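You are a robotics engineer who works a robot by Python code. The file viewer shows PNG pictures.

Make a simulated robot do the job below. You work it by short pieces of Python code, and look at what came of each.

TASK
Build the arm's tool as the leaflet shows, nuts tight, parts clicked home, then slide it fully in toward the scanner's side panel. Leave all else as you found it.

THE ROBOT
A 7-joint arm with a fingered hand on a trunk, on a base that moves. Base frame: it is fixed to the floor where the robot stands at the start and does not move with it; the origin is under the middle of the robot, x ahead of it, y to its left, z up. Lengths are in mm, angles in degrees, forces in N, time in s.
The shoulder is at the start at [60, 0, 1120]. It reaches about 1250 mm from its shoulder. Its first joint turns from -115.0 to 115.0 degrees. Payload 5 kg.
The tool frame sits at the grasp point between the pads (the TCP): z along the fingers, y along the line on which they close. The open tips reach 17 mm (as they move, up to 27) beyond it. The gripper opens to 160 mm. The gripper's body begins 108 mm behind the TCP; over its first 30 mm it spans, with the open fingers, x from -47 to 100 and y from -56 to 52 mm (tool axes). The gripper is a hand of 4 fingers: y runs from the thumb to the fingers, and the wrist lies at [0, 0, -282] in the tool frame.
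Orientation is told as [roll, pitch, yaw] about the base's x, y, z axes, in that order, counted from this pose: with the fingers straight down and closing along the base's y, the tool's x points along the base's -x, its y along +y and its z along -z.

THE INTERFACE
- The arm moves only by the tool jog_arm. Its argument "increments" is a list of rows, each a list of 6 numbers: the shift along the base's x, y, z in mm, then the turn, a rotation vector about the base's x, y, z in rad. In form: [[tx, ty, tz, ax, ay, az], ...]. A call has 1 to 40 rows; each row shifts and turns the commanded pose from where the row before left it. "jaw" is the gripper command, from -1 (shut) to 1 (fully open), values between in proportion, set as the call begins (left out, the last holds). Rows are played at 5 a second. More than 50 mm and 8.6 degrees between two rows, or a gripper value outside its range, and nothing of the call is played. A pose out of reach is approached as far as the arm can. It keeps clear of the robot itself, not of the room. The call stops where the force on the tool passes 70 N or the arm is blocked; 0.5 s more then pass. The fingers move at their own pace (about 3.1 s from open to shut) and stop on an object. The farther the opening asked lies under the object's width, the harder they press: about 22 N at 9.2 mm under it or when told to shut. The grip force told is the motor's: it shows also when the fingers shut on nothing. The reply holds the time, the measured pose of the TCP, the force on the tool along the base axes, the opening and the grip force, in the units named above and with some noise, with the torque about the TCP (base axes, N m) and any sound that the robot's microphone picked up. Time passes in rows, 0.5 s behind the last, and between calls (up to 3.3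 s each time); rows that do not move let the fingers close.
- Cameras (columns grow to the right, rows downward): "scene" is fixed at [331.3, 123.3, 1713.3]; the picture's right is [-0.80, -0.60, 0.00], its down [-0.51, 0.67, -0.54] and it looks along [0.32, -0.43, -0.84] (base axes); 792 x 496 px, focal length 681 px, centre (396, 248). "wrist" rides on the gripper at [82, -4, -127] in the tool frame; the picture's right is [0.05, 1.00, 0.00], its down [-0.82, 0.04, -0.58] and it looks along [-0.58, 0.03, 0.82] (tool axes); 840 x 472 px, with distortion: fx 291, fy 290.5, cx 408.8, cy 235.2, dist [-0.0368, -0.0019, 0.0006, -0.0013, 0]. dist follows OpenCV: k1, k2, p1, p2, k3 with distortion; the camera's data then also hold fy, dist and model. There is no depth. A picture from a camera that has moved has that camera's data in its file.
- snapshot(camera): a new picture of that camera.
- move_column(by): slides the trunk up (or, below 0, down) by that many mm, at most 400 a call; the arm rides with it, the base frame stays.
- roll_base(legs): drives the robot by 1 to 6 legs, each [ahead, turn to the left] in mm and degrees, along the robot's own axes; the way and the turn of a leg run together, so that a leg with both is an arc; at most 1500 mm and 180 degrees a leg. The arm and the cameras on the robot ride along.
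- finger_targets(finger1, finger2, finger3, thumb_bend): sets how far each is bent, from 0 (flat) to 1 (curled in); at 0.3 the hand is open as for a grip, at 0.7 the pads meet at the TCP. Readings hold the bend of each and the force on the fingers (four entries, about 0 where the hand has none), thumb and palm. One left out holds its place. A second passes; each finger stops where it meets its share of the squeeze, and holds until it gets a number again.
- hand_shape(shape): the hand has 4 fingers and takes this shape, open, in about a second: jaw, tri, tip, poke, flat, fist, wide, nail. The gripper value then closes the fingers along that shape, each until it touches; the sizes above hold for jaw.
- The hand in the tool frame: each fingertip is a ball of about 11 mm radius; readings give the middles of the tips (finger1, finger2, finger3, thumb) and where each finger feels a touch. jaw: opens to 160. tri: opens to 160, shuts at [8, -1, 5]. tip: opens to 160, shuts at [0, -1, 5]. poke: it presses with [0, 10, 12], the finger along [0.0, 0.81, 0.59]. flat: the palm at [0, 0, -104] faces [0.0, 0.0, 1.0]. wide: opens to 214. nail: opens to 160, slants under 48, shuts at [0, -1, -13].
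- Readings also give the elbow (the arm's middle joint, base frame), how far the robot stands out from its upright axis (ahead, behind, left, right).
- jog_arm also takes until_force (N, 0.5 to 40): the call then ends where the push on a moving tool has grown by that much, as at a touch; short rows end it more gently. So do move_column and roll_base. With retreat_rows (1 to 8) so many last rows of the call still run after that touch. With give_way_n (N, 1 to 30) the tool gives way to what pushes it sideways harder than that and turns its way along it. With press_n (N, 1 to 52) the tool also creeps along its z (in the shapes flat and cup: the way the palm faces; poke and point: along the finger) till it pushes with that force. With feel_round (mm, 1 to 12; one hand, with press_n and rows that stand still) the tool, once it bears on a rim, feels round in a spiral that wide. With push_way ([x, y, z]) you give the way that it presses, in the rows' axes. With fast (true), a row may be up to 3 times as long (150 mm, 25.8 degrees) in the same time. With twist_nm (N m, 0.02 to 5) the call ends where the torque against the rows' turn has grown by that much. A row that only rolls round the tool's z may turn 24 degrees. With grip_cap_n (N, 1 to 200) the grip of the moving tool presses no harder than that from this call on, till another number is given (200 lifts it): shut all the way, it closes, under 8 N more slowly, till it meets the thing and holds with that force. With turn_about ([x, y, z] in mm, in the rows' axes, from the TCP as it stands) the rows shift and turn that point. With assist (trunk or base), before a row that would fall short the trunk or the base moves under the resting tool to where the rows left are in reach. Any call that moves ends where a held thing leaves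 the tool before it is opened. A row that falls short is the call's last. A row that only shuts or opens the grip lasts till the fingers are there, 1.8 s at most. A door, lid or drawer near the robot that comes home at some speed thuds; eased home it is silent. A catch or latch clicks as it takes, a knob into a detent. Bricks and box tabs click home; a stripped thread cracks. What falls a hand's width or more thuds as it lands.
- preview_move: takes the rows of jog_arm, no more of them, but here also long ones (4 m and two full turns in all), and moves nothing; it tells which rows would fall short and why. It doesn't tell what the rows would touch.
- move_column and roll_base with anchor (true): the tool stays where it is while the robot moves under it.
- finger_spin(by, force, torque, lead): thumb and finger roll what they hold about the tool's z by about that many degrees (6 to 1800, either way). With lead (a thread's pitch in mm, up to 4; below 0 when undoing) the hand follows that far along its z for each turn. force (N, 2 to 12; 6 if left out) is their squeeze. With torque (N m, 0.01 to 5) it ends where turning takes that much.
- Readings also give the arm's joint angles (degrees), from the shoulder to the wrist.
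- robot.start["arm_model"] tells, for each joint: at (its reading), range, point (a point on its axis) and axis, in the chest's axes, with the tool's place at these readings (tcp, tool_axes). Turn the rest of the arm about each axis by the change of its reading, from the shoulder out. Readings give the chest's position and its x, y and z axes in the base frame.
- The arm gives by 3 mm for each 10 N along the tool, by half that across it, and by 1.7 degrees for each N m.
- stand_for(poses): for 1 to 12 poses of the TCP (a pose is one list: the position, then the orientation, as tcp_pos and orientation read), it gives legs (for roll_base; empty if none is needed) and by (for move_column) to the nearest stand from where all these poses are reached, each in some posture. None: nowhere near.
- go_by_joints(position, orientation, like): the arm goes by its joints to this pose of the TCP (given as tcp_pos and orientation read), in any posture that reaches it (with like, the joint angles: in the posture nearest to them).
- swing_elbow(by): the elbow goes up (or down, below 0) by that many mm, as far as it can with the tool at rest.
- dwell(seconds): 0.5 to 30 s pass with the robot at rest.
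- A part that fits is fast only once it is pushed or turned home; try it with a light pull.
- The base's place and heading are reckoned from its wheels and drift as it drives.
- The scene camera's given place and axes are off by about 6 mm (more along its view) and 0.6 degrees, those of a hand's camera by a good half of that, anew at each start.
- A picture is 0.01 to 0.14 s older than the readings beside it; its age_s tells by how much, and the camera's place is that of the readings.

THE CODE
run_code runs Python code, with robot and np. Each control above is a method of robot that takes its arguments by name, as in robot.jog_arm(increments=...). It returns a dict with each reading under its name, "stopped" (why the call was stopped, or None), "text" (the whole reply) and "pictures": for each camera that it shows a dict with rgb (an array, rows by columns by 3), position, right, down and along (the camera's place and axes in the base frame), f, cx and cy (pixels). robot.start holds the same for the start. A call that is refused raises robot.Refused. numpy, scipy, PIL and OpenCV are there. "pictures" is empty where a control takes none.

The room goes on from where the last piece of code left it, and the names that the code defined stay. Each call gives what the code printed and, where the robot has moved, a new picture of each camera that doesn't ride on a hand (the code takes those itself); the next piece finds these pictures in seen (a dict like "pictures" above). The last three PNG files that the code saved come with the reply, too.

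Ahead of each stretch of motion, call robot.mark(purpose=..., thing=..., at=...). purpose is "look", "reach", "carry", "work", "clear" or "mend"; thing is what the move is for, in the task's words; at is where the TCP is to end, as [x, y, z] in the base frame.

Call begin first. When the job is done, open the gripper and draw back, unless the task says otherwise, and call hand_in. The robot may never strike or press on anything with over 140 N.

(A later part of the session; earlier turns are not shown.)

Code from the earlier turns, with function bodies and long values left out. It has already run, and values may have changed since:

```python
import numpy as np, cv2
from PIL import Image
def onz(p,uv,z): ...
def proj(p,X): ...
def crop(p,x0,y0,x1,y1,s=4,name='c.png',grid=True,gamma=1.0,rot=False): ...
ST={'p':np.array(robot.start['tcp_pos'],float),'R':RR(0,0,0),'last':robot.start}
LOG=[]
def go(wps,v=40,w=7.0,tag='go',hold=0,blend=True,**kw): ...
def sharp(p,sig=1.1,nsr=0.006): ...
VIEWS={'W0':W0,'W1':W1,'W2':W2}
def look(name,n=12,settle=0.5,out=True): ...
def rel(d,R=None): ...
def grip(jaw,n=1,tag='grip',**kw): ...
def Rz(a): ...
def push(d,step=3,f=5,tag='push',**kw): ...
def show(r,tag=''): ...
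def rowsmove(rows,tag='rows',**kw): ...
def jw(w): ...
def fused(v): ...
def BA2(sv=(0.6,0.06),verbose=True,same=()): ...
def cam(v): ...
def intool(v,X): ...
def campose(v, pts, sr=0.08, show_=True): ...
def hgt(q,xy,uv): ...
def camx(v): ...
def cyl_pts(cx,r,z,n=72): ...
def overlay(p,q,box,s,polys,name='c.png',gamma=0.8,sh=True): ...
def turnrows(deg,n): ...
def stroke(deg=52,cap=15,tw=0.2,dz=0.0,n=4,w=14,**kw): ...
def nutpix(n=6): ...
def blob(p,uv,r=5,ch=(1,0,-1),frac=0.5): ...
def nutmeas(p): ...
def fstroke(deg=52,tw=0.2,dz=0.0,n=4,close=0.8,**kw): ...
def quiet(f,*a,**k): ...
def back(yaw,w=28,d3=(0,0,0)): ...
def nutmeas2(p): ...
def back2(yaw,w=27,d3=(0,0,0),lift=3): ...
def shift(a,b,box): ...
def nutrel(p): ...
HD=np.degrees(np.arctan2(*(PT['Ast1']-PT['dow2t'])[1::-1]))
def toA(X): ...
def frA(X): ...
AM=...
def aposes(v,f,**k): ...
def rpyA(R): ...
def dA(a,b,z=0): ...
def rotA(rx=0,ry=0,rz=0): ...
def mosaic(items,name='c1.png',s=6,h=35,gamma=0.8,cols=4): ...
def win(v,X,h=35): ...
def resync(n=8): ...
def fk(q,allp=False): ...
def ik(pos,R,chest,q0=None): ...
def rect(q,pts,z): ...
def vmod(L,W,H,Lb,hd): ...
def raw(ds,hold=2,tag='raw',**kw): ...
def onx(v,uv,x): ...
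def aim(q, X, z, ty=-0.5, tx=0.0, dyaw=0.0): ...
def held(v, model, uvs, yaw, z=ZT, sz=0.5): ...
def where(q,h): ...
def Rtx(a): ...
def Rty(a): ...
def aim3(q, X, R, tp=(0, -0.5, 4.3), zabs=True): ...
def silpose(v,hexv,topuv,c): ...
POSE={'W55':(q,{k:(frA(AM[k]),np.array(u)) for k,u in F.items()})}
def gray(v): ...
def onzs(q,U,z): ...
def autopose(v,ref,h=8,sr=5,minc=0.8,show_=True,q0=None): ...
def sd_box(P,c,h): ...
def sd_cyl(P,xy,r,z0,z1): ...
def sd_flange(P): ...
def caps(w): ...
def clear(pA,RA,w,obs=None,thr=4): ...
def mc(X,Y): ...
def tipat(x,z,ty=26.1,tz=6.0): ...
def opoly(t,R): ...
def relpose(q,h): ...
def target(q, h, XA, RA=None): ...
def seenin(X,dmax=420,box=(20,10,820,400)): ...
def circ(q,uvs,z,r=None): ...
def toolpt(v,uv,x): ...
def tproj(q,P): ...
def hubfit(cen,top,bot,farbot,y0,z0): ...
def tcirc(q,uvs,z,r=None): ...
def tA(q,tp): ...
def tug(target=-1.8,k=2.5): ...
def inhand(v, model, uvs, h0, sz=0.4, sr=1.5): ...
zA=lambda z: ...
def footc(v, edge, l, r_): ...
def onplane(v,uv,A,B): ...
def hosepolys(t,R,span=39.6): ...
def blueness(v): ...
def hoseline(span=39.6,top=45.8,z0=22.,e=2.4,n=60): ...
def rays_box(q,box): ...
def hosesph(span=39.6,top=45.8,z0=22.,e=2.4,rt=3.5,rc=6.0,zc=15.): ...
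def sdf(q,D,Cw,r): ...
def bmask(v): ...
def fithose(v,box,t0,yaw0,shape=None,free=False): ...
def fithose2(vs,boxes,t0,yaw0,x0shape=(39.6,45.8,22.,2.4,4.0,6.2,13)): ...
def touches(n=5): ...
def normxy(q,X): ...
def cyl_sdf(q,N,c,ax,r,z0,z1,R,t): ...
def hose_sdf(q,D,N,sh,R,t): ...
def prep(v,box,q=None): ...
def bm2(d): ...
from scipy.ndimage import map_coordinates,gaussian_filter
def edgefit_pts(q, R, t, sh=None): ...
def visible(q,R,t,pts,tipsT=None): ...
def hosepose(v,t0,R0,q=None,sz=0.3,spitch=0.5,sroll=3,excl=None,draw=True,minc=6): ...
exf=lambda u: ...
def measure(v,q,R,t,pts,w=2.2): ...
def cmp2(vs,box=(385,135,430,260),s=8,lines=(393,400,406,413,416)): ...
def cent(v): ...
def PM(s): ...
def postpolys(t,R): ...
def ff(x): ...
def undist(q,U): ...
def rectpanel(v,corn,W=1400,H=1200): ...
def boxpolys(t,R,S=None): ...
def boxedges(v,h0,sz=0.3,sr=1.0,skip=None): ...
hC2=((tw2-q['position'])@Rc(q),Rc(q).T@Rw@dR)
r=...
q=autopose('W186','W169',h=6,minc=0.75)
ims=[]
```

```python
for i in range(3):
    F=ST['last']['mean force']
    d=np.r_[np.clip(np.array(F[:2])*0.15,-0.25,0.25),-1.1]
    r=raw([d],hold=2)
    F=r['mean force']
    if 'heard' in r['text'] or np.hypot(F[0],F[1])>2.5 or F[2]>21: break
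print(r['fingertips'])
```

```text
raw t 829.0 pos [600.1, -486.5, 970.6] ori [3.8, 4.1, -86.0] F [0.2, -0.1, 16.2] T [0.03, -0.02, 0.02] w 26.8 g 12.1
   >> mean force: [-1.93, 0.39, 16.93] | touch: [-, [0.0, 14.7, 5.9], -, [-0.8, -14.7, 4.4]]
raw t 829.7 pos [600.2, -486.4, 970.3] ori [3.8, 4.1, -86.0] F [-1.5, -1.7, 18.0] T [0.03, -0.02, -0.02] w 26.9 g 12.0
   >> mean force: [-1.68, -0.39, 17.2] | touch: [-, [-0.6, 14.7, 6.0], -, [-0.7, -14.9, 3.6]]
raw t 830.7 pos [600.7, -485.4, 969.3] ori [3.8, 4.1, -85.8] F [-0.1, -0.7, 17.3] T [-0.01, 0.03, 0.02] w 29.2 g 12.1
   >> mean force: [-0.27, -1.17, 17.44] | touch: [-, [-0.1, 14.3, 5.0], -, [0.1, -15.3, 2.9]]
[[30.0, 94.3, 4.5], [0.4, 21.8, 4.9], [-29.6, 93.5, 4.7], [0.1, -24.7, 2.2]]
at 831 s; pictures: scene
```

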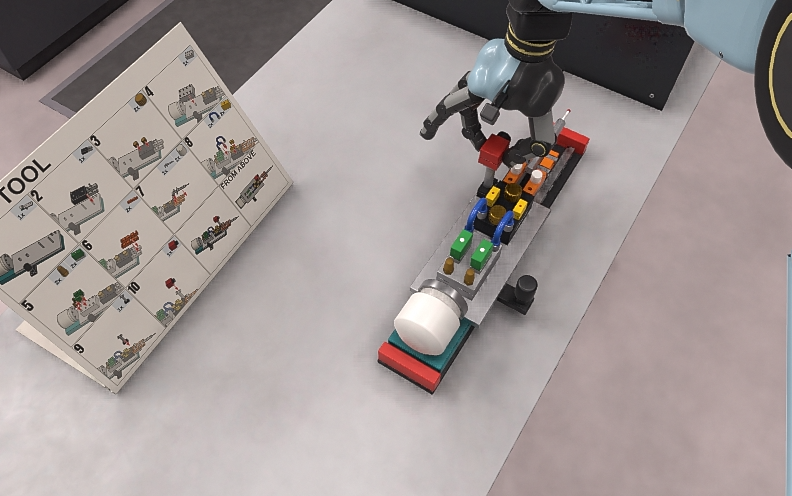

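```python
print({k:AM[k] for k in ['s1R','s2R','s1L','s2L','pA','pB']})
for i in range(300,330):
    t=LOG[i][1]['text'].split('\n');print(i,LOG[i][0],[x for x in t if x.startswith(('heard','tcp_pos','force','mean force'))])
for i,l in enumerate(LOG):
    if 'heard' in l[1]['text']: print(i,l[0],[x for x in l[1]['text'].split('\n') if x.startswith(('heard','tcp_pos','force','clock'))])
```

```text
{'s1R': (-6.05, 21.85, 34.3), 's2R': (7.9, 21.85, 34.3), 's1L': (-6.05, -22.15, 34.3), 's2L': (7.9, -22.15, 34.3), 'pA': (25, 44, 9.8), 'pB': (41.9, 44.1, 8.6)}
300 grip ['tcp_pos: [576.3, -451.1, 921.0]', 'force: [0.8, 0.2, -0.1]', 'mean force: [0.03, 0.21, -0.19]']
301 go ['tcp_pos: [578.3, -451.1, 954.1]', 'force: [-0.4, -0.1, -0.8]']
302 go ['tcp_pos: [671.4, -85.7, 882.8]', 'force: [0.5, -0.7, 0.5]']
303 go ['tcp_pos: [673.2, -85.1, 840.6]', 'force: [0.2, 0.4, 4.3]', 'mean force: [-0.66, 0.06, 3.0]']
304  ['tcp_pos: [673.3, -85.1, 840.1]', 'force: [-0.7, 0.2, -1.5]', 'mean force: [0.04, 0.2, 0.05]']
305 go ['tcp_pos: [533.0, -454.0, 950.7]', 'force: [0.0, -0.3, 0.3]']
306 go ['tcp_pos: [532.5, -456.4, 931.0]', 'force: [-0.1, 0.0, 0.0]']
307 raw ['tcp_pos: [532.6, -454.8, 929.3]', 'force: [0.0, 0.9, -0.5]']
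308 raw ['tcp_pos: [532.9, -456.2, 927.1]', 'force: [-0.5, 0.3, 3.3]', 'mean force: [0.02, -0.56, 2.52]']
309 raw ['tcp_pos: [532.4, -455.8, 927.1]', 'force: [0.3, -1.4, 2.9]', 'mean force: [1.47, -1.11, 2.8]']
310 raw ['tcp_pos: [533.0, -454.6, 928.4]', 'force: [0.3, -1.7, 1.4]', 'mean force: [0.46, -0.71, 0.39]']
311 raw ['tcp_pos: [531.8, -454.6, 926.5]', 'force: [1.1, -2.0, 5.1]', 'mean force: [0.59, -1.25, 5.01]']
312 raw ['tcp_pos: [532.1, -454.7, 926.7]', 'force: [-0.2, -1.1, 2.5]', 'mean force: [-0.27, -0.36, 1.74]']
313 raw ['tcp_pos: [533.1, -455.6, 928.6]', 'force: [0.3, 0.2, -0.6]', 'mean force: [0.23, 0.05, -0.16]']
314 raw ['tcp_pos: [532.7, -454.7, 925.1]', 'force: [1.0, -0.8, -0.2]', 'mean force: [0.45, -0.32, -0.33]']
315 raw ['tcp_pos: [532.0, -456.1, 921.0]', 'force: [-1.2, 0.2, 8.6]', 'mean force: [-0.98, 0.22, 8.41]', 'heard: snap']
316 tug ['tcp_pos: [533.1, -456.3, 920.4]', 'force: [0.2, 0.2, -1.6]', 'mean force: [-0.49, 0.33, -2.05]']
317 grip ['tcp_pos: [531.4, -457.0, 922.3]', 'force: [-0.3, -0.8, 0.0]', 'mean force: [-0.02, 0.41, -0.66]']
318 go ['tcp_pos: [532.6, -456.8, 955.3]', 'force: [0.3, -0.2, 0.5]']
319 go ['tcp_pos: [408.6, 19.3, 914.3]', 'force: [0.5, 0.1, -0.4]']
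320 go ['tcp_pos: [407.4, 19.5, 870.7]', 'force: [0.6, 0.0, -0.4]']
321 raw ['tcp_pos: [408.6, 16.5, 872.7]', 'force: [-0.2, -0.3, -0.5]']
322 grip ['tcp_pos: [408.6, 16.5, 872.2]', 'force: [-0.1, -0.3, 0.1]', 'mean force: [-0.21, -0.07, 0.25]']
323 raw ['tcp_pos: [408.5, 18.3, 868.5]', 'force: [-0.5, -0.2, -0.5]']
324 grip ['tcp_pos: [408.3, 18.3, 868.3]', 'force: [-0.8, -0.7, 0.4]', 'mean force: [-0.18, -0.02, 0.45]']
325 go ['tcp_pos: [529.1, -402.6, 980.9]', 'force: [0.5, 0.1, -0.4]']
326 go ['tcp_pos: [530.0, -404.3, 961.1]', 'force: [-0.5, 0.2, 0.5]', 'mean force: [0.08, -0.12, -0.47]']
327 raw ['tcp_pos: [529.6, -404.5, 962.0]', 'force: [-0.4, -0.3, -0.1]', 'mean force: [0.05, -0.05, -0.06]']
328 raw ['tcp_pos: [528.6, -405.6, 955.9]', 'force: [0.8, 0.4, 0.7]', 'mean force: [0.01, -0.55, -0.04]']
329 raw ['tcp_pos: [528.7, -404.7, 953.5]', 'force: [-0.4, 0.4, -1.2]', 'mean force: [0.31, -0.35, -0.29]']
166 raw ['clock: 419.3', 'tcp_pos: [531.6, -349.7, 932.3]', 'force: [0.8, 0.4, 9.0]', 'heard: snap']
179 raw ['clock: 442.2', 'tcp_pos: [562.3, -347.3, 931.0]', 'force: [-1.5, 0.4, 12.6]', 'heard: snap']
194 raw ['clock: 469.6', 'tcp_pos: [526.0, -317.8, 921.1]', 'force: [-3.7, -0.6, 13.6]', 'heard: snap']
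208 press ['clock: 497.1', 'tcp_pos: [543.2, -308.0, 944.0]', 'force: [1.8, 1.4, 15.6]', 'heard: snap']
253 raw ['clock: 587.2', 'tcp_pos: [569.8, -604.5, 895.0]', 'force: [-0.5, 3.3, 2.6]', 'heard: snap']
266 raw ['clock: 611.9', 'tcp_pos: [578.9, -522.6, 898.6]', 'force: [0.8, 3.5, 8.9]', 'heard: snap']
279 raw ['clock: 638.8', 'tcp_pos: [547.9, -526.3, 900.3]', 'force: [0.9, 0.0, 11.3]', 'heard: snap']
292 raw ['clock: 664.0', 'tcp_pos: [576.7, -451.8, 920.4]', 'force: [0.0, 0.3, 9.6]', 'heard: snap']
293 raw ['clock: 665.2', 'tcp_pos: [577.5, -450.7, 925.1]', 'force: [-0.5, -1.2, -0.6]', 'heard: pop']
296 raw ['clock: 668.9', 'tcp_pos: [577.3, -451.8, 922.6]', 'force: [0.7, -1.7, 9.2]', 'heard: snap']
315 raw ['clock: 699.1', 'tcp_pos: [532.0, -456.1, 921.0]', 'force: [-1.2, 0.2, 8.6]', 'heard: snap']
330 push ['clock: 731.5', 'tcp_pos: [528.8, -404.2, 948.7]', 'force: [0.2, 1.6, 3.8]', 'heard: snap']
344 push ['clock: 760.4', 'tcp_pos: [569.9, -400.5, 948.8]', 'force: [0.4, -0.6, 2.6]', 'heard: snap']
358 push ['clock: 786.9', 'tcp_pos: [600.4, -482.7, 937.8]', 'force: [-0.6, -0.1, 2.8]', 'heard: snap']
374 push ['clock: 816.4', 'tcp_pos: [600.9, -486.1, 972.7]', 'force: [-0.7, 0.3, 3.5]', 'heard: snap, pop']
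at 831 s; pictures: none, as the robot has not moved
```

```python
r=raw([[0,0,3.5],[0,0,3.5]],hold=1,grip_cap_n=200)
if 'heard' not in r['text']:
    r=raw([dA(0.3,0.3,3.5),dA(0,0,3.5),dA(0,0,3.5),dA(0,0,3.0)],hold=2)
look('W187',settle=0,out=False)
q=autopose('W187','W169',h=6,minc=0.75);where(q,hC2)
overlay(VIEWS['W187'],q,(365,120,450,280),6,postpolys(frA([34.3,44.2,13]),Rz(HD))[:2])
print(ST['last']['fingertips'])
```

```text
raw t 831.5 pos [600.2, -485.8, 970.6] ori [3.6, 4.2, -85.8] F [0.4, -1.0, 5.8] T [0.0, -0.06, 0.0] w 28.4 g 22.4
   >> touch: [-, [-0.1, 14.9, 5.1], -, [-0.1, -14.8, 2.5]]
raw t 832.8 pos [600.5, -485.0, 982.8] ori [3.6, 4.3, -85.8] F [-1.0, -0.3, -1.2] T [-0.02, -0.02, -0.01] w 27.9 g 22.4
   >> mean force: [0.05, -0.24, -0.73] | touch: [-, [0.2, 15.2, 4.9], -, [-0.7, -15.4, 3.4]]
W187 tcp [600.5, -485.0, 982.8] [3.6, 4.3, -85.8] camtcp [ 601.13 -486.3   980.96] [  3.79   4.37 -85.94] w 27.9 F [-1.0, -0.3, -1.2]
 matched ['ledR', 'ledL', 'sRfr', 'sRfl', 'sRrl', 'bRR', 'sLfl', 'sLfr', 'pinR', 'pinL']
 campose W187 [ 0.54  0.01  0.81  0.01 -0.    0.08] T [ 601.43 -485.53  983.45] res [0.2 0.4 0.2 0.2 0.3 2.1 0.5 0.1 0.1 0.1]
 part in A [33.74 43.05 89.08] [0.   0.17 0.06]
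[[30.5, 95.3, 3.5], [0.3, 22.2, 5.5], [-30.2, 95.1, 4.1], [0.1, -24.7, 2.2]]
at 833 s; pictures: scene, c.png
```

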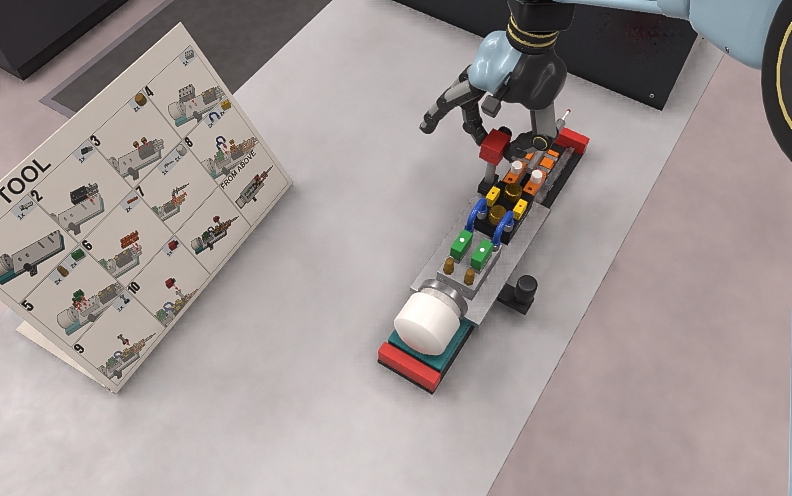

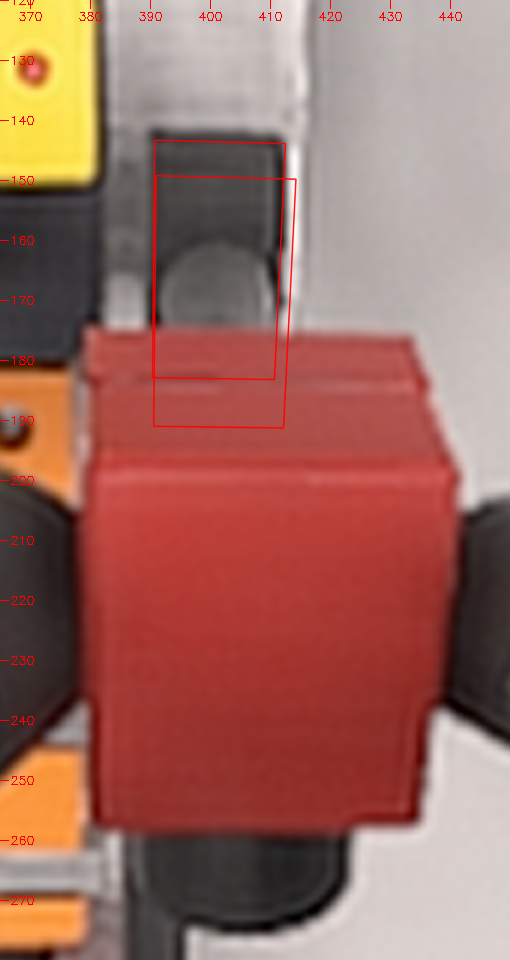

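```python
def footedge(v,z,q=None):
    q=q or POSE[v][0];g_=VIEWS[v]['rgb'].astype(float)@[0.3,0.59,0.11]
    def edge(p0,n,w=4):
        ss=np.arange(-w,w+.01,0.1);tt=np.array([-n[1],n[0]]);pr=np.mean([map_coordinates(g_,((np.array(p0)+k*tt)+ss[:,None]*np.array(n))[:,::-1].T,order=1) for k in(-2,-1,0,1,2)],0)
        gr=gaussian_filter(np.gradient(pr),5);i=np.argmax(gr[8:-8])+8;return np.array(p0)+ss[i]*np.array(n)
    u=proj(q,frA([34.3-16.4,44.2,z]))[0];e=edge(u,(0,-1.))
    l=edge(proj(q,frA([22,44.2-8.5,z+8]))[0],(-1.,0));r_=edge(proj(q,frA([22,44.2+8.5,z+17.3]))[0],(1.,0))
    a=toA(onz(q,e,zA(z)))[0]+16.36;bl=toA(onz(q,l,zA(z+8)))[1];br=toA(onz(q,r_,zA(z+17.3)))[1]
    print(v,'foot a %.2f b %.2f (w %.1f)'%(a,(bl+br)/2,br-bl),np.round(e,1),np.round(l,1),np.round(r_,1))
for v,z in [('W174',0),('W177',0),('W180',0),('W182',0),('W184',7.1),('W185',0),('W186',0),('W187',11.2)]:
    if v in('W174','W177','W180','W182','W184'): autopose(v,'W169',h=6,minc=0.75,show_=False)
    footedge(v,z)
```

```text
W174 foot a 33.77 b 44.00 (w 17.1) [400.3 140.6] [389.8 148.3] [411.8 151.8]
W177 foot a 34.02 b 44.08 (w 17.2) [398.4 141.2] [387.8 148.6] [410.  152.1]
W180 foot a 33.94 b 44.00 (w 17.4) [399.6 139.8] [388.5 147.7] [411.4 151.4]
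W182 foot a 34.03 b 44.05 (w 17.2) [399.8 141.3] [388.7 149.2] [411.7 153. ]
W184 foot a 33.87 b 43.82 (w 17.0) [401.1 141.8] [389.9 149.9] [412.7 153.8]
W185 foot a 34.49 b 43.97 (w 17.0) [400.7 141.1] [389.6 148.4] [412.4 152.3]
W186 foot a 34.11 b 44.01 (w 16.6) [401.  141.1] [390.2 149. ] [412.8 152.9]
W187 foot a 33.17 b 43.48 (w 16.8) [401.5 141.5] [389.9 150.6] [412.7 154.6]
at 833 s; pictures: none, as the robot has not moved
```

```python
r=raw([dA(0,0.2,2.5),[0,0,0],[0,0,0],dA(0.1,0.1,-1.3),dA(0,0,-1.2)],hold=2)
look('W188',settle=0,out=False)
q=autopose('W188','W169',h=6,minc=0.75);x,_=where(q,hC2)
footedge('W188',x[2]-89.08+11.2)
```

```text
raw t 834.3 pos [600.2, -485.5, 981.1] ori [3.6, 4.3, -85.8] F [1.0, -0.1, -0.9] T [-0.03, -0.01, 0.02] w 27.9 g 21.3
   >> mean force: [0.04, 0.2, -0.69] | touch: [-, [-0.2, 15.9, 5.1], -, [-0.2, -15.1, 3.0]]
W188 tcp [600.2, -485.5, 981.1] [3.6, 4.3, -85.8] camtcp [ 600.72 -484.77  979.66] [  3.71   4.52 -85.95] w 27.9 F [1.0, -0.1, -0.9]
 matched ['ledR', 'ledL', 'sRfr', 'sRfl', 'sRrl', 'bRR', 'sLfl', 'sLfr', 'pinR', 'pinL']
 campose W188 [ 0.96 -0.57  1.43  0.01 -0.01  0.07] T [ 601.51 -485.69  982.42] res [0.3 0.2 0.5 0.2 0.4 2.2 0.4 0.2 0.1 0.3]
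 part in A [33.88 43.1  88.06] [-0.03  0.26  0.04]
W188 foot a 33.87 b 43.52 (w 17.2) [401.5 142.4] [389.7 150.6] [412.9 154.5]
at 834 s; pictures: scene
```

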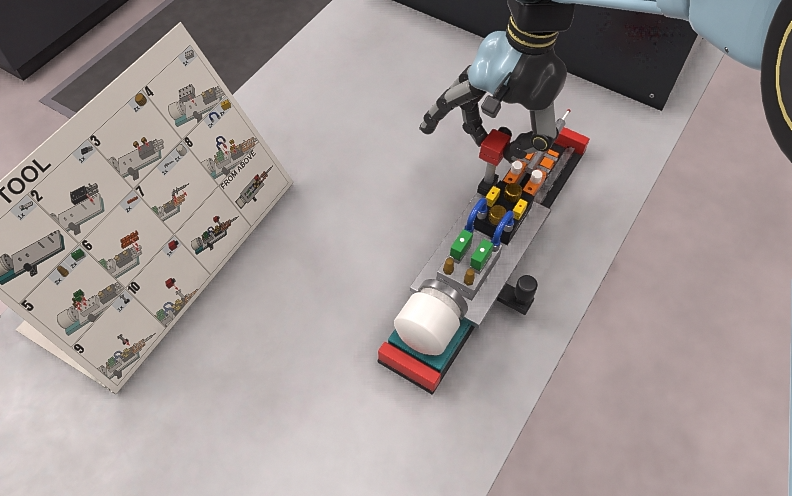

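```python
r=raw([dA(0.1,0.45,-0.8),dA(0,0,-1.5),dA(0,0,-1.5)],hold=2)
look('W189',settle=0,out=False)
q=autopose('W189','W169',h=6,minc=0.75);x,_=where(q,hC2)
footedge('W189',x[2]-89.08+11.2)
```

```text
raw t 835.4 pos [601.2, -485.2, 977.2] ori [3.6, 4.3, -85.9] F [0.2, -0.8, -1.4] T [-0.02, -0.01, -0.01] w 27.9 g 22.4
   >> mean force: [-0.07, 0.06, -0.95] | touch: [-, [0.1, 14.4, 5.0], -, [0.7, -15.5, 3.2]]
W189 tcp [601.2, -485.2, 977.2] [3.6, 4.3, -85.9] camtcp [ 602.16 -485.05  976.72] [  3.66   4.37 -85.77] w 27.9 F [0.2, -0.8, -1.4]
 matched ['ledR', 'ledL', 'sRfr', 'sRfl', 'sRrl', 'bRR', 'sLfl', 'sLfr', 'pinR', 'pinL']
 campose W189 [ 0.92 -0.21  1.41  0.   -0.01  0.05] T [ 602.64 -485.33  978.66] res [0.3 0.2 0.4 0.1 0.2 1.9 0.6 0.2 0.5 0.1]
 part in A [33.64 44.24 84.3 ] [-0.06  0.16  0.09]
W189 foot a 33.79 b 44.43 (w 17.0) [400.1 142.4] [389.6 150.7] [412.6 154.7]
at 835 s; pictures: scene
```

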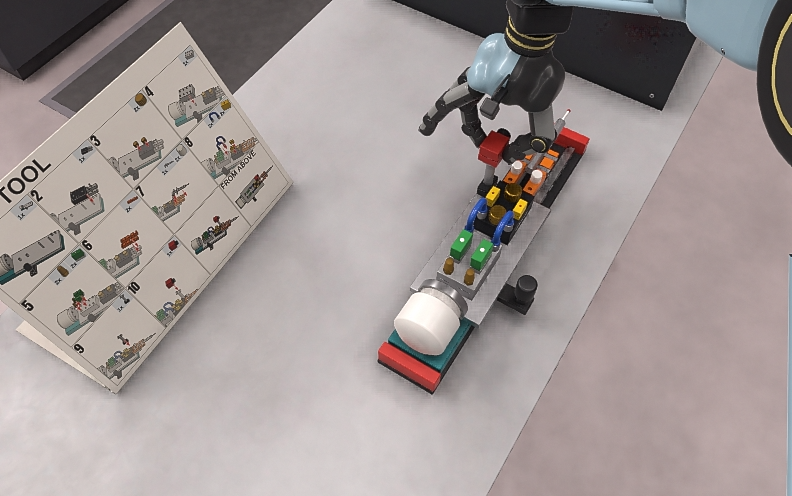

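```python
r=raw([dA(0.1,-0.1,-2),dA(0,0,-2),dA(0,0,-2),dA(0,0,-2),dA(0,0,-1.5)],hold=2)
for i in range(6):
    F=r['mean force']
    if 'heard' in r['text'] or np.hypot(F[0],F[1])>2.0 or F[2]>15: break
    r=raw([np.r_[np.clip(np.array(F[:2])*0.2,-0.25,0.25),-1.0]],hold=2)
print(r['fingertips'])
```

```text
raw t 836.9 pos [602.2, -485.7, 971.1] ori [3.8, 4.2, -86.0] F [-0.8, -0.4, 5.4] T [0.0, 0.01, -0.06] w 27.9 g 22.1
   >> mean force: [-0.7, -0.33, 5.21] | touch: [-, [0.2, 15.6, 4.7], -, [-0.2, -14.5, 3.6]]
raw t 837.6 pos [602.2, -485.9, 970.9] ori [3.8, 4.2, -86.0] F [-1.5, 0.2, 6.3] T [0.02, 0.0, 0.03] w 27.9 g 22.8
   >> mean force: [-0.88, 0.11, 6.96] | touch: [-, [-0.2, 15.3, 5.2], -, [0.2, -14.7, 3.1]]
raw t 838.3 pos [601.9, -485.8, 970.8] ori [3.9, 4.2, -86.0] F [0.6, -1.6, 8.2] T [-0.01, -0.04, 0.0] w 27.9 g 22.1
   >> mean force: [-0.28, -0.49, 9.04] | touch: [-, [0.2, 15.1, 4.5], -, [0.1, -14.5, 3.1]]
raw t 839.0 pos [602.0, -485.9, 970.8] ori [3.8, 4.2, -86.0] F [-0.8, 0.7, 9.8] T [-0.01, 0.02, -0.05] w 27.9 g 21.8
   >> mean force: [-0.11, 0.6, 8.81] | touch: [-, [-0.3, 15.1, 5.3], -, [0.6, -14.6, 2.8]]
raw t 839.7 pos [602.1, -486.1, 970.6] ori [3.9, 4.2, -86.0] F [0.2, 0.4, 11.3] T [0.02, 0.0, -0.02] w 28.1 g 22.1
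   >> mean force: [-0.94, 0.82, 11.08] | touch: [-, [0.8, 15.2, 5.3], -, [0.3, -15.4, 2.9]]
raw t 840.4 pos [601.0, -485.7, 969.8] ori [3.8, 4.1, -85.9] F [-0.3, 0.8, 12.8] T [0.02, 0.05, 0.04] w 28.1 g 22.4
   >> mean force: [0.16, -0.38, 12.57] | touch: [-, [-0.4, 15.6, 4.5], -, [0.1, -15.2, 2.6]]
raw t 841.1 pos [600.9, -485.7, 969.6] ori [3.9, 4.0, -85.9] F [0.5, -0.9, 15.2] T [-0.03, -0.01, 0.0] w 28.2 g 21.9
   >> mean force: [-0.08, -0.02, 14.85] | touch: [-, [-0.4, 14.9, 4.7], -, [-0.1, -15.5, 3.6]]
[[30.5, 95.3, 3.5], [0.0, 22.3, 5.2], [-30.2, 95.1, 4.1], [0.2, -23.6, 2.6]]
at 841 s; pictures: scene
```

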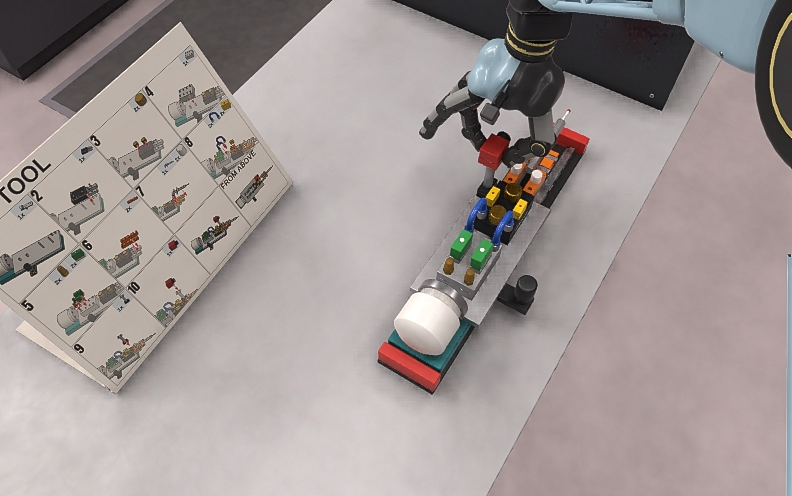

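```python
for i in range(4):
    F=r['mean force']
    if 'heard' in r['text'] or np.hypot(F[0],F[1])>2.2 or F[2]>23: break
    r=raw([np.r_[np.clip(np.array(F[:2])*0.2,-0.25,0.25),-1.4]],hold=2)
print(r['fingertips'])
```

```text
raw t 841.8 pos [601.1, -485.9, 969.4] ori [3.9, 4.1, -85.9] F [-1.4, 1.3, 17.8] T [0.01, -0.03, 0.0] w 28.2 g 22.2
   >> mean force: [-0.64, 0.98, 17.31] | touch: [-, [0.2, 15.3, 5.7], -, [1.0, -14.7, 3.1]]
raw t 842.5 pos [600.7, -484.9, 969.4] ori [3.9, 4.1, -85.9] F [0.4, 0.2, 21.3] T [-0.01, 0.0, -0.01] w 28.7 g 21.7
   >> mean force: [-0.06, 0.54, 20.54] | touch: [-, [0.4, 14.7, 5.2], -, [0.4, -14.9, 2.9]]
raw t 843.2 pos [600.9, -485.1, 969.3] ori [3.9, 4.1, -85.8] F [-0.1, 1.5, 22.7] T [0.0, -0.01, -0.01] w 28.6 g 22.0
   >> mean force: [-1.49, 1.42, 23.3] | touch: [-, [0.1, 14.8, 4.5], -, [0.3, -15.1, 3.0]]
[[30.5, 95.3, 3.5], [0.0, 22.3, 5.2], [-30.2, 95.1, 4.1], [0.5, -24.0, 1.3]]
at 843 s; pictures: scene
```

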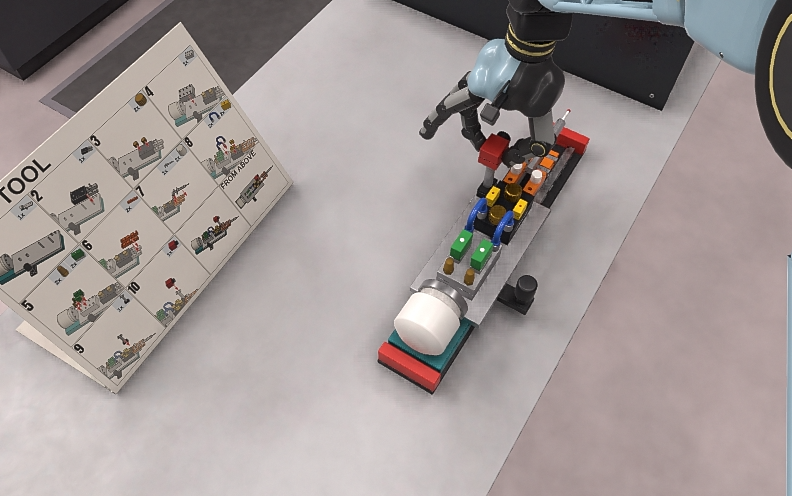

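```python
XP=tA(POSE['W168'][0],(0,-0.8,4.6))
r=raw([[0,0,3.5],[0,0,3.5],[0,0,3.0]],hold=1)
r=grip(jw(35),n=1)
look('W190',settle=0,out=False)
q=autopose('W190','W169',h=6,minc=0.75);x=tA(q,(0,-0.8,4.6))
footedge('W190',0)
crop(sharp(VIEWS['W190']),330,110,490,290,5,'c.png',gamma=0.8)
```

```text
point in A [34.03 43.18 60.38]
raw t 844.2 pos [601.4, -486.5, 970.5] ori [3.8, 4.2, -85.8] F [1.2, -1.2, 3.1] T [-0.03, -0.04, -0.04] w 27.8 g 22.4
   >> touch: [-, [-0.5, 14.7, 5.2], -, [-0.3, -15.0, 3.5]]
grip t 845.9 pos [601.5, -486.7, 970.7] ori [3.6, 4.2, -85.9] F [0.3, -0.1, -0.7] T [0.0, -0.01, -0.03] w 35.9 g 0.1
   >> mean force: [-0.21, 0.25, 0.42]
   tips [[30.4, 107.3, -1.9], [-0.3, 26.4, 6.0], [-29.8, 107.2, -2.3], [0.6, -28.8, 2.6]] ff [0.1, 0.1, 0.0, 0.1, 0.0, 0.0]
W190 tcp [601.5, -486.7, 970.7] [3.6, 4.2, -85.9] camtcp [ 601.41 -487.36  970.  ] [  3.64   4.31 -85.94] w 35.9 F [0.3, -0.1, -0.7]
 matched ['ledR', 'ledL', 'sRfr', 'sRfl', 'sRrl', 'bRR', 'sLfl', 'sLfr', 'pinL']
 campose W190 [ 0.51  0.74  0.75  0.03 -0.01  0.06] T [ 602.06 -486.16  971.42] res [0.3 0.3 0.5 0.2 0.3 2.5 0.2 0.2 0.2]
 point in A [36.93 43.88 93.84]
W190 foot a 34.18 b 44.01 (w 17.4) [401.  142.1] [389.7 149.9] [413.3 153.9]
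at 846 s; pictures: scene, c.png
```

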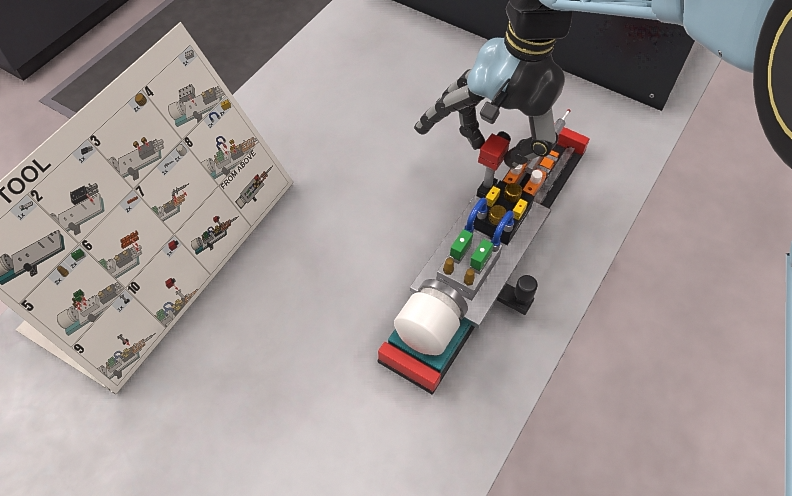

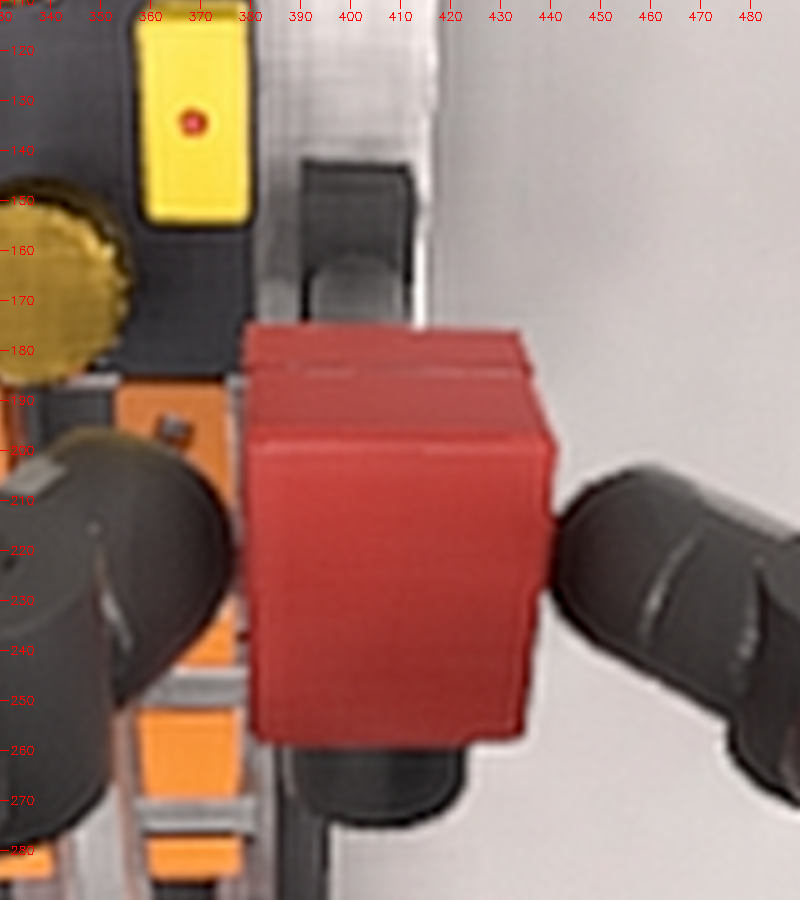

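```python
robot.mark(purpose='mend',thing='post',at=[601.0,-484.0,931.5])
r=go([rel(dA(-2.7,-0.3,-30.5))],v=10,jaw=jw(39),until_force=4)
if not r['stopped']:
    r=go([rel(dA(0,0,-7.5))],v=2.5,jaw=jw(22),until_force=4,hold=1)
look('W191',out=False)
q=autopose('W191','W169',h=6,minc=0.7);x=tA(q,(0,-0.8,4.6))
crop(sharp(VIEWS['W191']),290,110,520,350,4,'c.png',gamma=0.8);print(ST['last']['fingertips'],ST['last']['finger forces'])
```

```text
go t 848.0 pos [600.4, -480.6, 940.1] ori [3.5, 4.3, -85.9] F [0.3, 0.3, 0.4] T [0.01, 0.04, 0.01] w 39.2 g 0.1
   >> touch: [-, -, -, [0.2, -36.0, 17.8]] | stopped in row 4: the force on the tool changed by as much as was asked; the commanded pose now lies on the row's line, as far along as the tool got
W191 tcp [600.7, -482.9, 939.6] [3.5, 4.3, -85.9] camtcp [ 601.24 -482.29  940.09] [  3.57   4.38 -85.94] w 37.2 F [0.6, 0.1, 1.8]
 matched ['ledR', 'ledL', 'sRfr', 'sRfl', 'sRrl', 'bRR', 'sLfl', 'sLfr']
 campose W191 [0.09 0.64 0.82 0.03 0.   0.12] T [ 601.18 -481.9   940.58] res [0.2 0.2 0.5 0.1 0.5 2.4 0.5 0.1]
 point in A [32.61 43.33 63.  ]
[[30.7, 125.3, -15.3], [-0.7, 30.7, 5.8], [-30.2, 125.0, -15.6], [0.0, -32.6, 4.2]] [0.1, 0.0, 0.0, 0.0, 2.1, 0.0]
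at 848 s; pictures: scene, c.png
```

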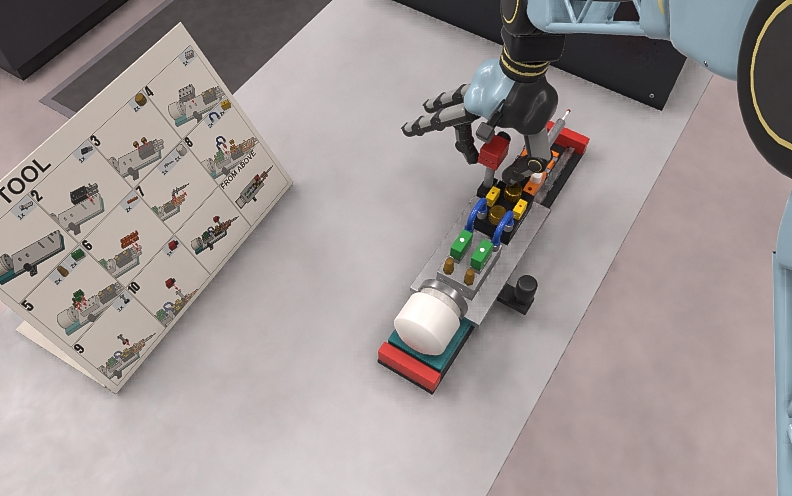

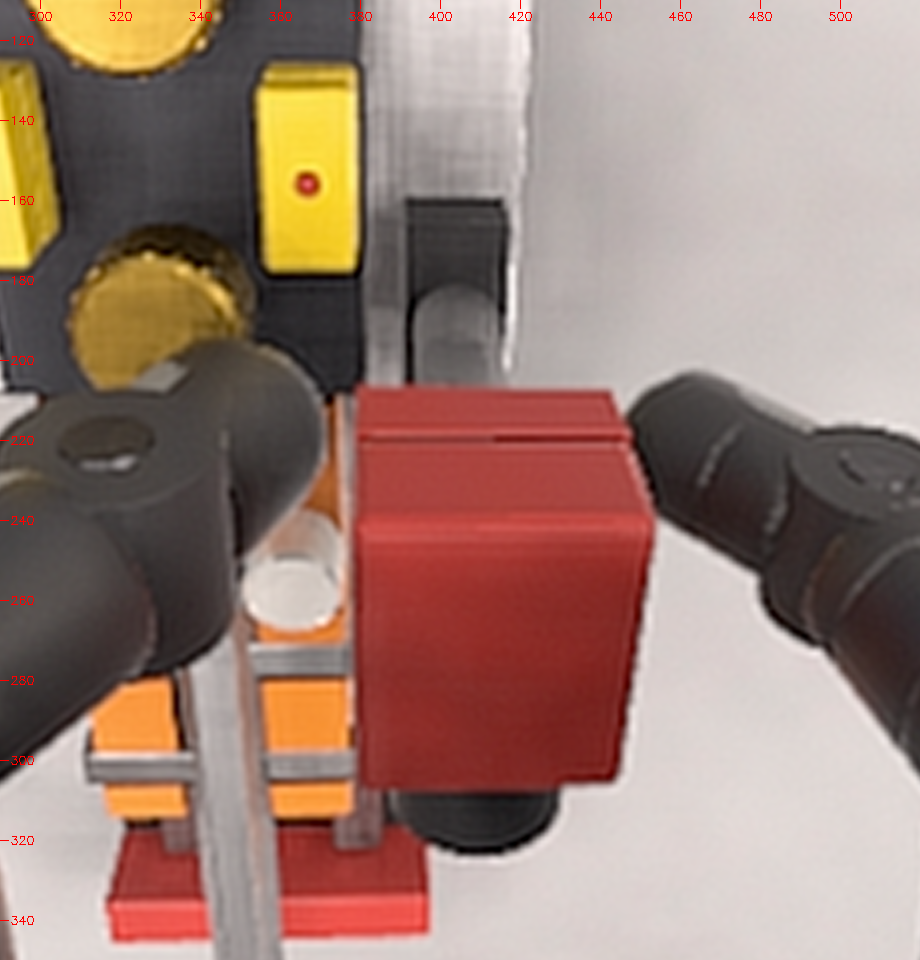

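```python
r=raw([[0,0,1.2],[0,0,0]],hold=0,jaw=jw(22))
r=push(dA(1.2,0.2,-7.5),step=2.5,f=3)
look('W192',out=False)
q=autopose('W192','W169',h=6,minc=0.7);x=tA(q,(0,-0.8,4.6))
crop(sharp(VIEWS['W192']),290,110,520,350,4,'c.png',gamma=0.8);print(ST['last']['fingertips'],ST['last']['finger forces'])
```

```text
raw t 849.3 pos [601.2, -482.3, 940.0] ori [3.6, 4.2, -85.9] F [-0.6, 0.3, -0.4] T [0.04, 0.0, 0.0] w 23.9 g 0.1
push t 850.4 pos [600.0, -483.5, 933.0] ori [3.6, 4.2, -85.9] F [0.9, -0.2, -0.4] T [-0.02, -0.02, 0.0] w 22.0 g 0.0
W192 tcp [600.0, -483.7, 932.9] [3.6, 4.2, -85.9] camtcp [ 600.81 -484.8   931.47] [  3.63   4.33 -85.92] w 22.0 F [-0.4, -0.7, 0.1]
 matched ['ledR', 'ledL', 'sRfr', 'sRfl', 'sRrl', 'bRR', 'sLfl', 'sLfr']
 campose W192 [ 0.57 -0.36  0.69  0.02 -0.01  0.11] T [ 601.1  -484.48  933.47] res [0.3 0.2 0.5 0.5 0.5 3.  0.7 0.2]
 point in A [35.18 43.05 55.89]
[[30.7, 125.3, -15.3], [-0.4, 20.8, 6.2], [-30.2, 125.0, -15.6], [0.0, -24.6, 3.5]] [0.1, 0.1, 0.0, 0.0, 0.0, 0.0]
at 851 s; pictures: scene, c.png
```

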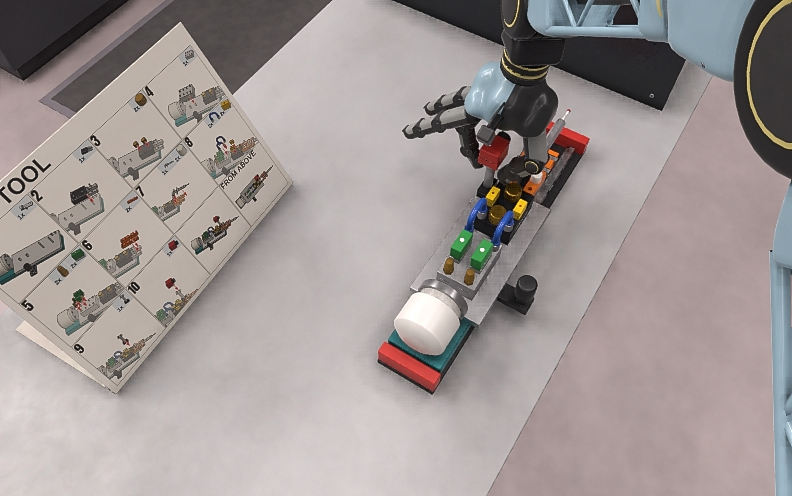

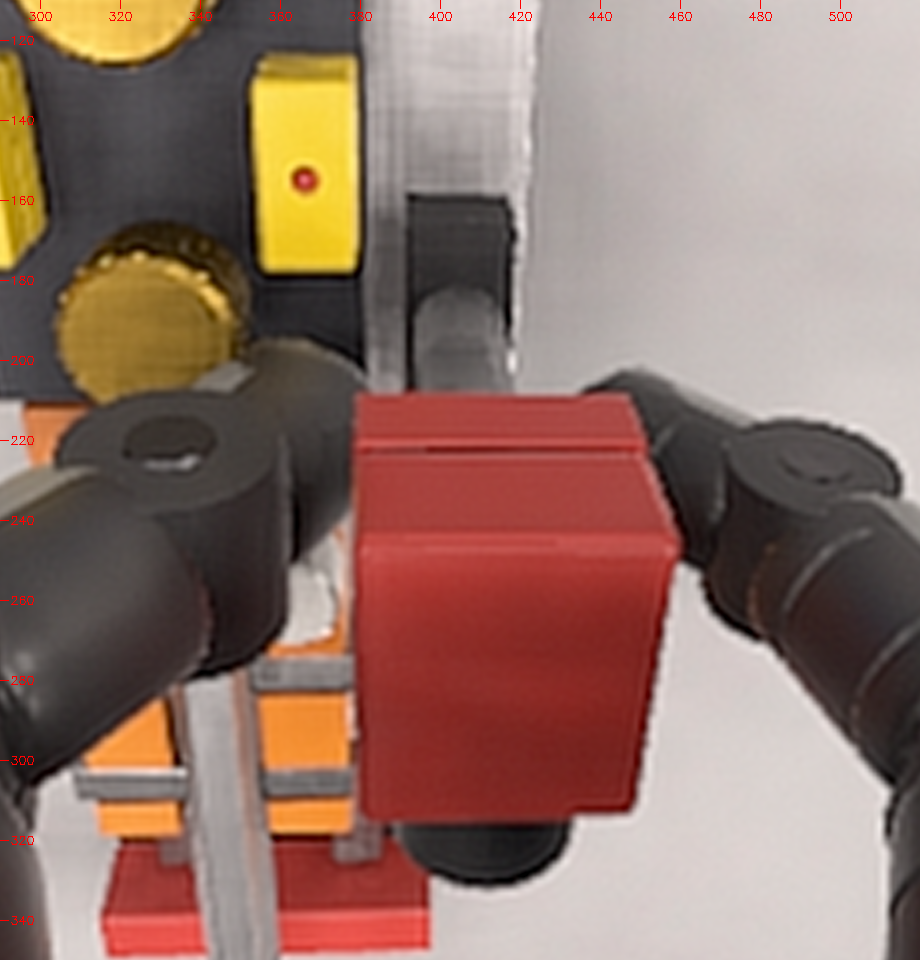

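```python
r=raw([dA(-0.6,0.2,0)],hold=1)
r=grip(-1,n=1,grip_cap_n=7.5)
touches(2)
look('W193',settle=0,out=False)
q=autopose('W193','W169',h=6,minc=0.7);x=tA(q,(0,-0.8,4.6));footedge('W193',0)
crop(sharp(VIEWS['W193']),290,110,520,350,4,'c.png',gamma=0.8);print(ST['last']['mean force'])
```

```text
raw t 851.4 pos [600.0, -483.6, 932.9] ori [3.6, 4.2, -85.9] F [-0.8, 0.6, -0.1] T [-0.02, 0.0, 0.0] w 22.0 g 0.0
grip t 852.7 pos [600.2, -483.5, 933.3] ori [3.6, 4.2, -85.9] F [-0.4, -0.7, -0.1] T [-0.02, 0.01, 0.03] w 9.1 g 7.4
   >> mean force: [-0.1, -0.01, 0.13] | touch: [-, [1.6, 7.7, 6.0], -, [1.3, -6.3, 5.2]]
   tips [[29.9, 115.0, -6.3], [0.2, 15.9, 6.2], [-30.2, 115.4, -7.2], [0.1, -17.1, 4.5]] ff [0.1, 6.7, 0.0, 0.0, 6.7, 0.0]
[None, [1.4, 7.6, 5.9], None, [1.4, -5.5, 4.9]]
finger [1.5  8.   5.75] [0.1  0.4  0.15] thumb [ 1.45 -6.    4.8 ] [0.05 0.5  0.1 ] tips [[  0.2  15.9   6.2]
 [  0.1 -17.1   4.5]] 9.1 [0.1, 6.8, 0.0, 0.0, 6.7, 0.1]
W193 tcp [600.2, -483.5, 933.4] [3.6, 4.2, -85.9] camtcp [ 600.79 -484.8   931.17] [  3.63   4.33 -85.92] w 9.1 F [0.6, 0.4, 0.4]
 matched ['ledR', 'ledL', 'sRfr', 'sRfl', 'sRrl', 'bRR', 'sLfl', 'sLfr', 'pinL']
 campose W193 [ 0.5  -0.33  0.07  0.01 -0.01  0.18] T [ 601.22 -484.34  933.24] res [0.1 0.3 0.4 0.4 0.5 2.7 0.6 0.4 0.3]
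 point in A [35.06 43.18 55.66]
W193 foot a 33.64 b 44.39 (w 17.4) [404.2 158.1] [391.6 168.5] [419.4 173.9]
[0.36, 0.11, -0.47]
at 854 s; pictures: scene, c.png
```

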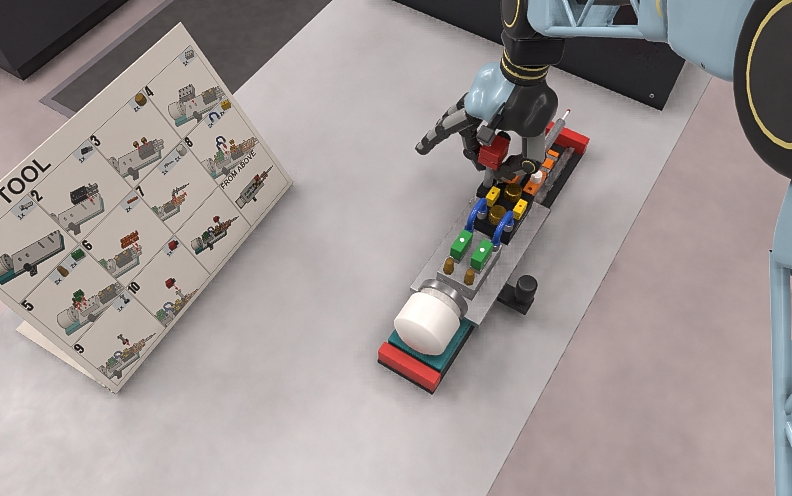

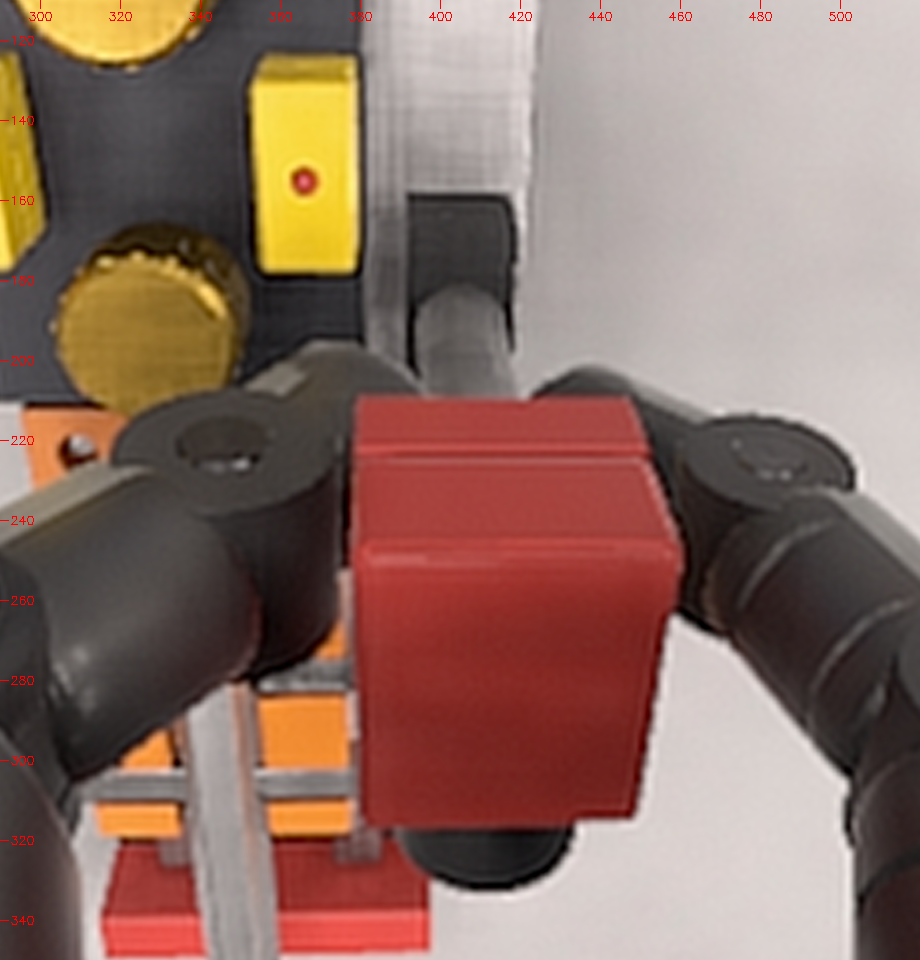

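```python
r=raw([[0,0,0],dA(-0.8,0.3,0),dA(-0.7,0,0)],hold=1,jaw=jw(17))
r=grip(-1,n=1,grip_cap_n=7.5)
touches(2)
print(ST['last']['mean force'])
```

```text
raw t 855.6 pos [600.0, -480.4, 932.5] ori [3.6, 4.4, -85.7] F [-0.3, 0.0, -0.9] T [0.01, -0.02, 0.0] w 15.1 g 0.1
grip t 856.9 pos [599.9, -480.6, 932.0] ori [3.5, 4.4, -85.9] F [0.1, 0.5, -0.1] T [-0.04, 0.03, 0.0] w 9.2 g 7.6
   >> mean force: [-0.12, -0.07, 0.31] | touch: [-, [-0.2, 7.6, 6.5], -, [-2.1, -6.6, 5.2]]
   tips [[29.4, 108.4, -2.3], [-0.4, 15.0, 6.1], [-29.6, 109.4, -2.5], [-0.1, -17.0, 4.0]] ff [0.0, 6.4, 0.1, 0.0, 6.4, 0.1]
[None, [-0.9, 6.7, 6.6], None, [-1.7, -6.8, 4.4]]
finger [-1.05  6.55  6.6 ] [0.15 0.15 0.  ] thumb [-1.8  -7.1   4.95] [0.1  0.3  0.55] tips [[ -0.4  15.    6.1]
 [ -0.1 -17.    4. ]] 9.2 [0.0, 6.4, 0.0, 0.0, 6.4, 0.0]
[-0.02, 0.02, 0.11]
at 858 s; pictures: scene
```

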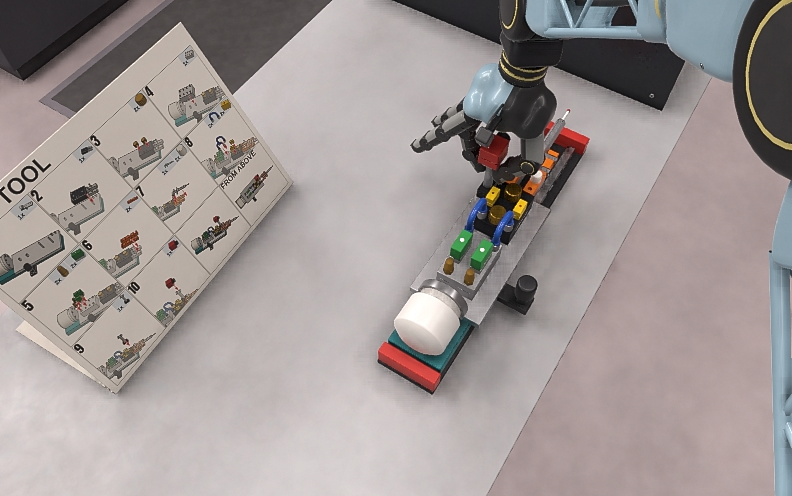

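```python
robot.mark(purpose='work',thing='post',at=[600.0,-481.0,931.0])
r=raw([[0,0,0],[0,0,-1.2],[0,0,-1.2]],hold=2,grip_cap_n=16)
for i in range(7):
    F=r['mean force']
    if 'heard' in r['text'] or np.hypot(F[0],F[1])>2.5 or F[2]>17: break
    r=raw([np.r_[np.clip(np.array(F[:2])*0.15,-0.2,0.2),-1.1]],hold=2)
print(r['fingertips'],r['finger forces'])
```

```text
raw t 859.0 pos [601.3, -481.7, 930.8] ori [3.5, 4.4, -85.9] F [-0.3, 1.0, 2.8] T [0.0, -0.04, 0.0] w 8.4 g 16.5
   >> mean force: [-0.94, 0.83, 1.97] | touch: [-, [-1.1, 6.7, 5.8], -, [-0.5, -6.8, 3.5]]
raw t 859.7 pos [600.8, -481.6, 930.5] ori [3.6, 4.3, -85.9] F [-1.7, 1.9, 5.4] T [-0.04, 0.04, 0.0] w 8.6 g 16.3
   >> mean force: [-1.59, 1.82, 4.42] | touch: [-, [-0.7, 7.2, 4.9], -, [-0.7, -7.8, 4.3]] | heard: snap
[[29.4, 102.2, 2.4], [-0.5, 15.1, 6.5], [-30.1, 102.4, 2.0], [0.5, -16.0, 4.0]] [0.0, 15.8, 0.1, 0.0, 17.7, 0.1]
at 860 s; pictures: scene
```

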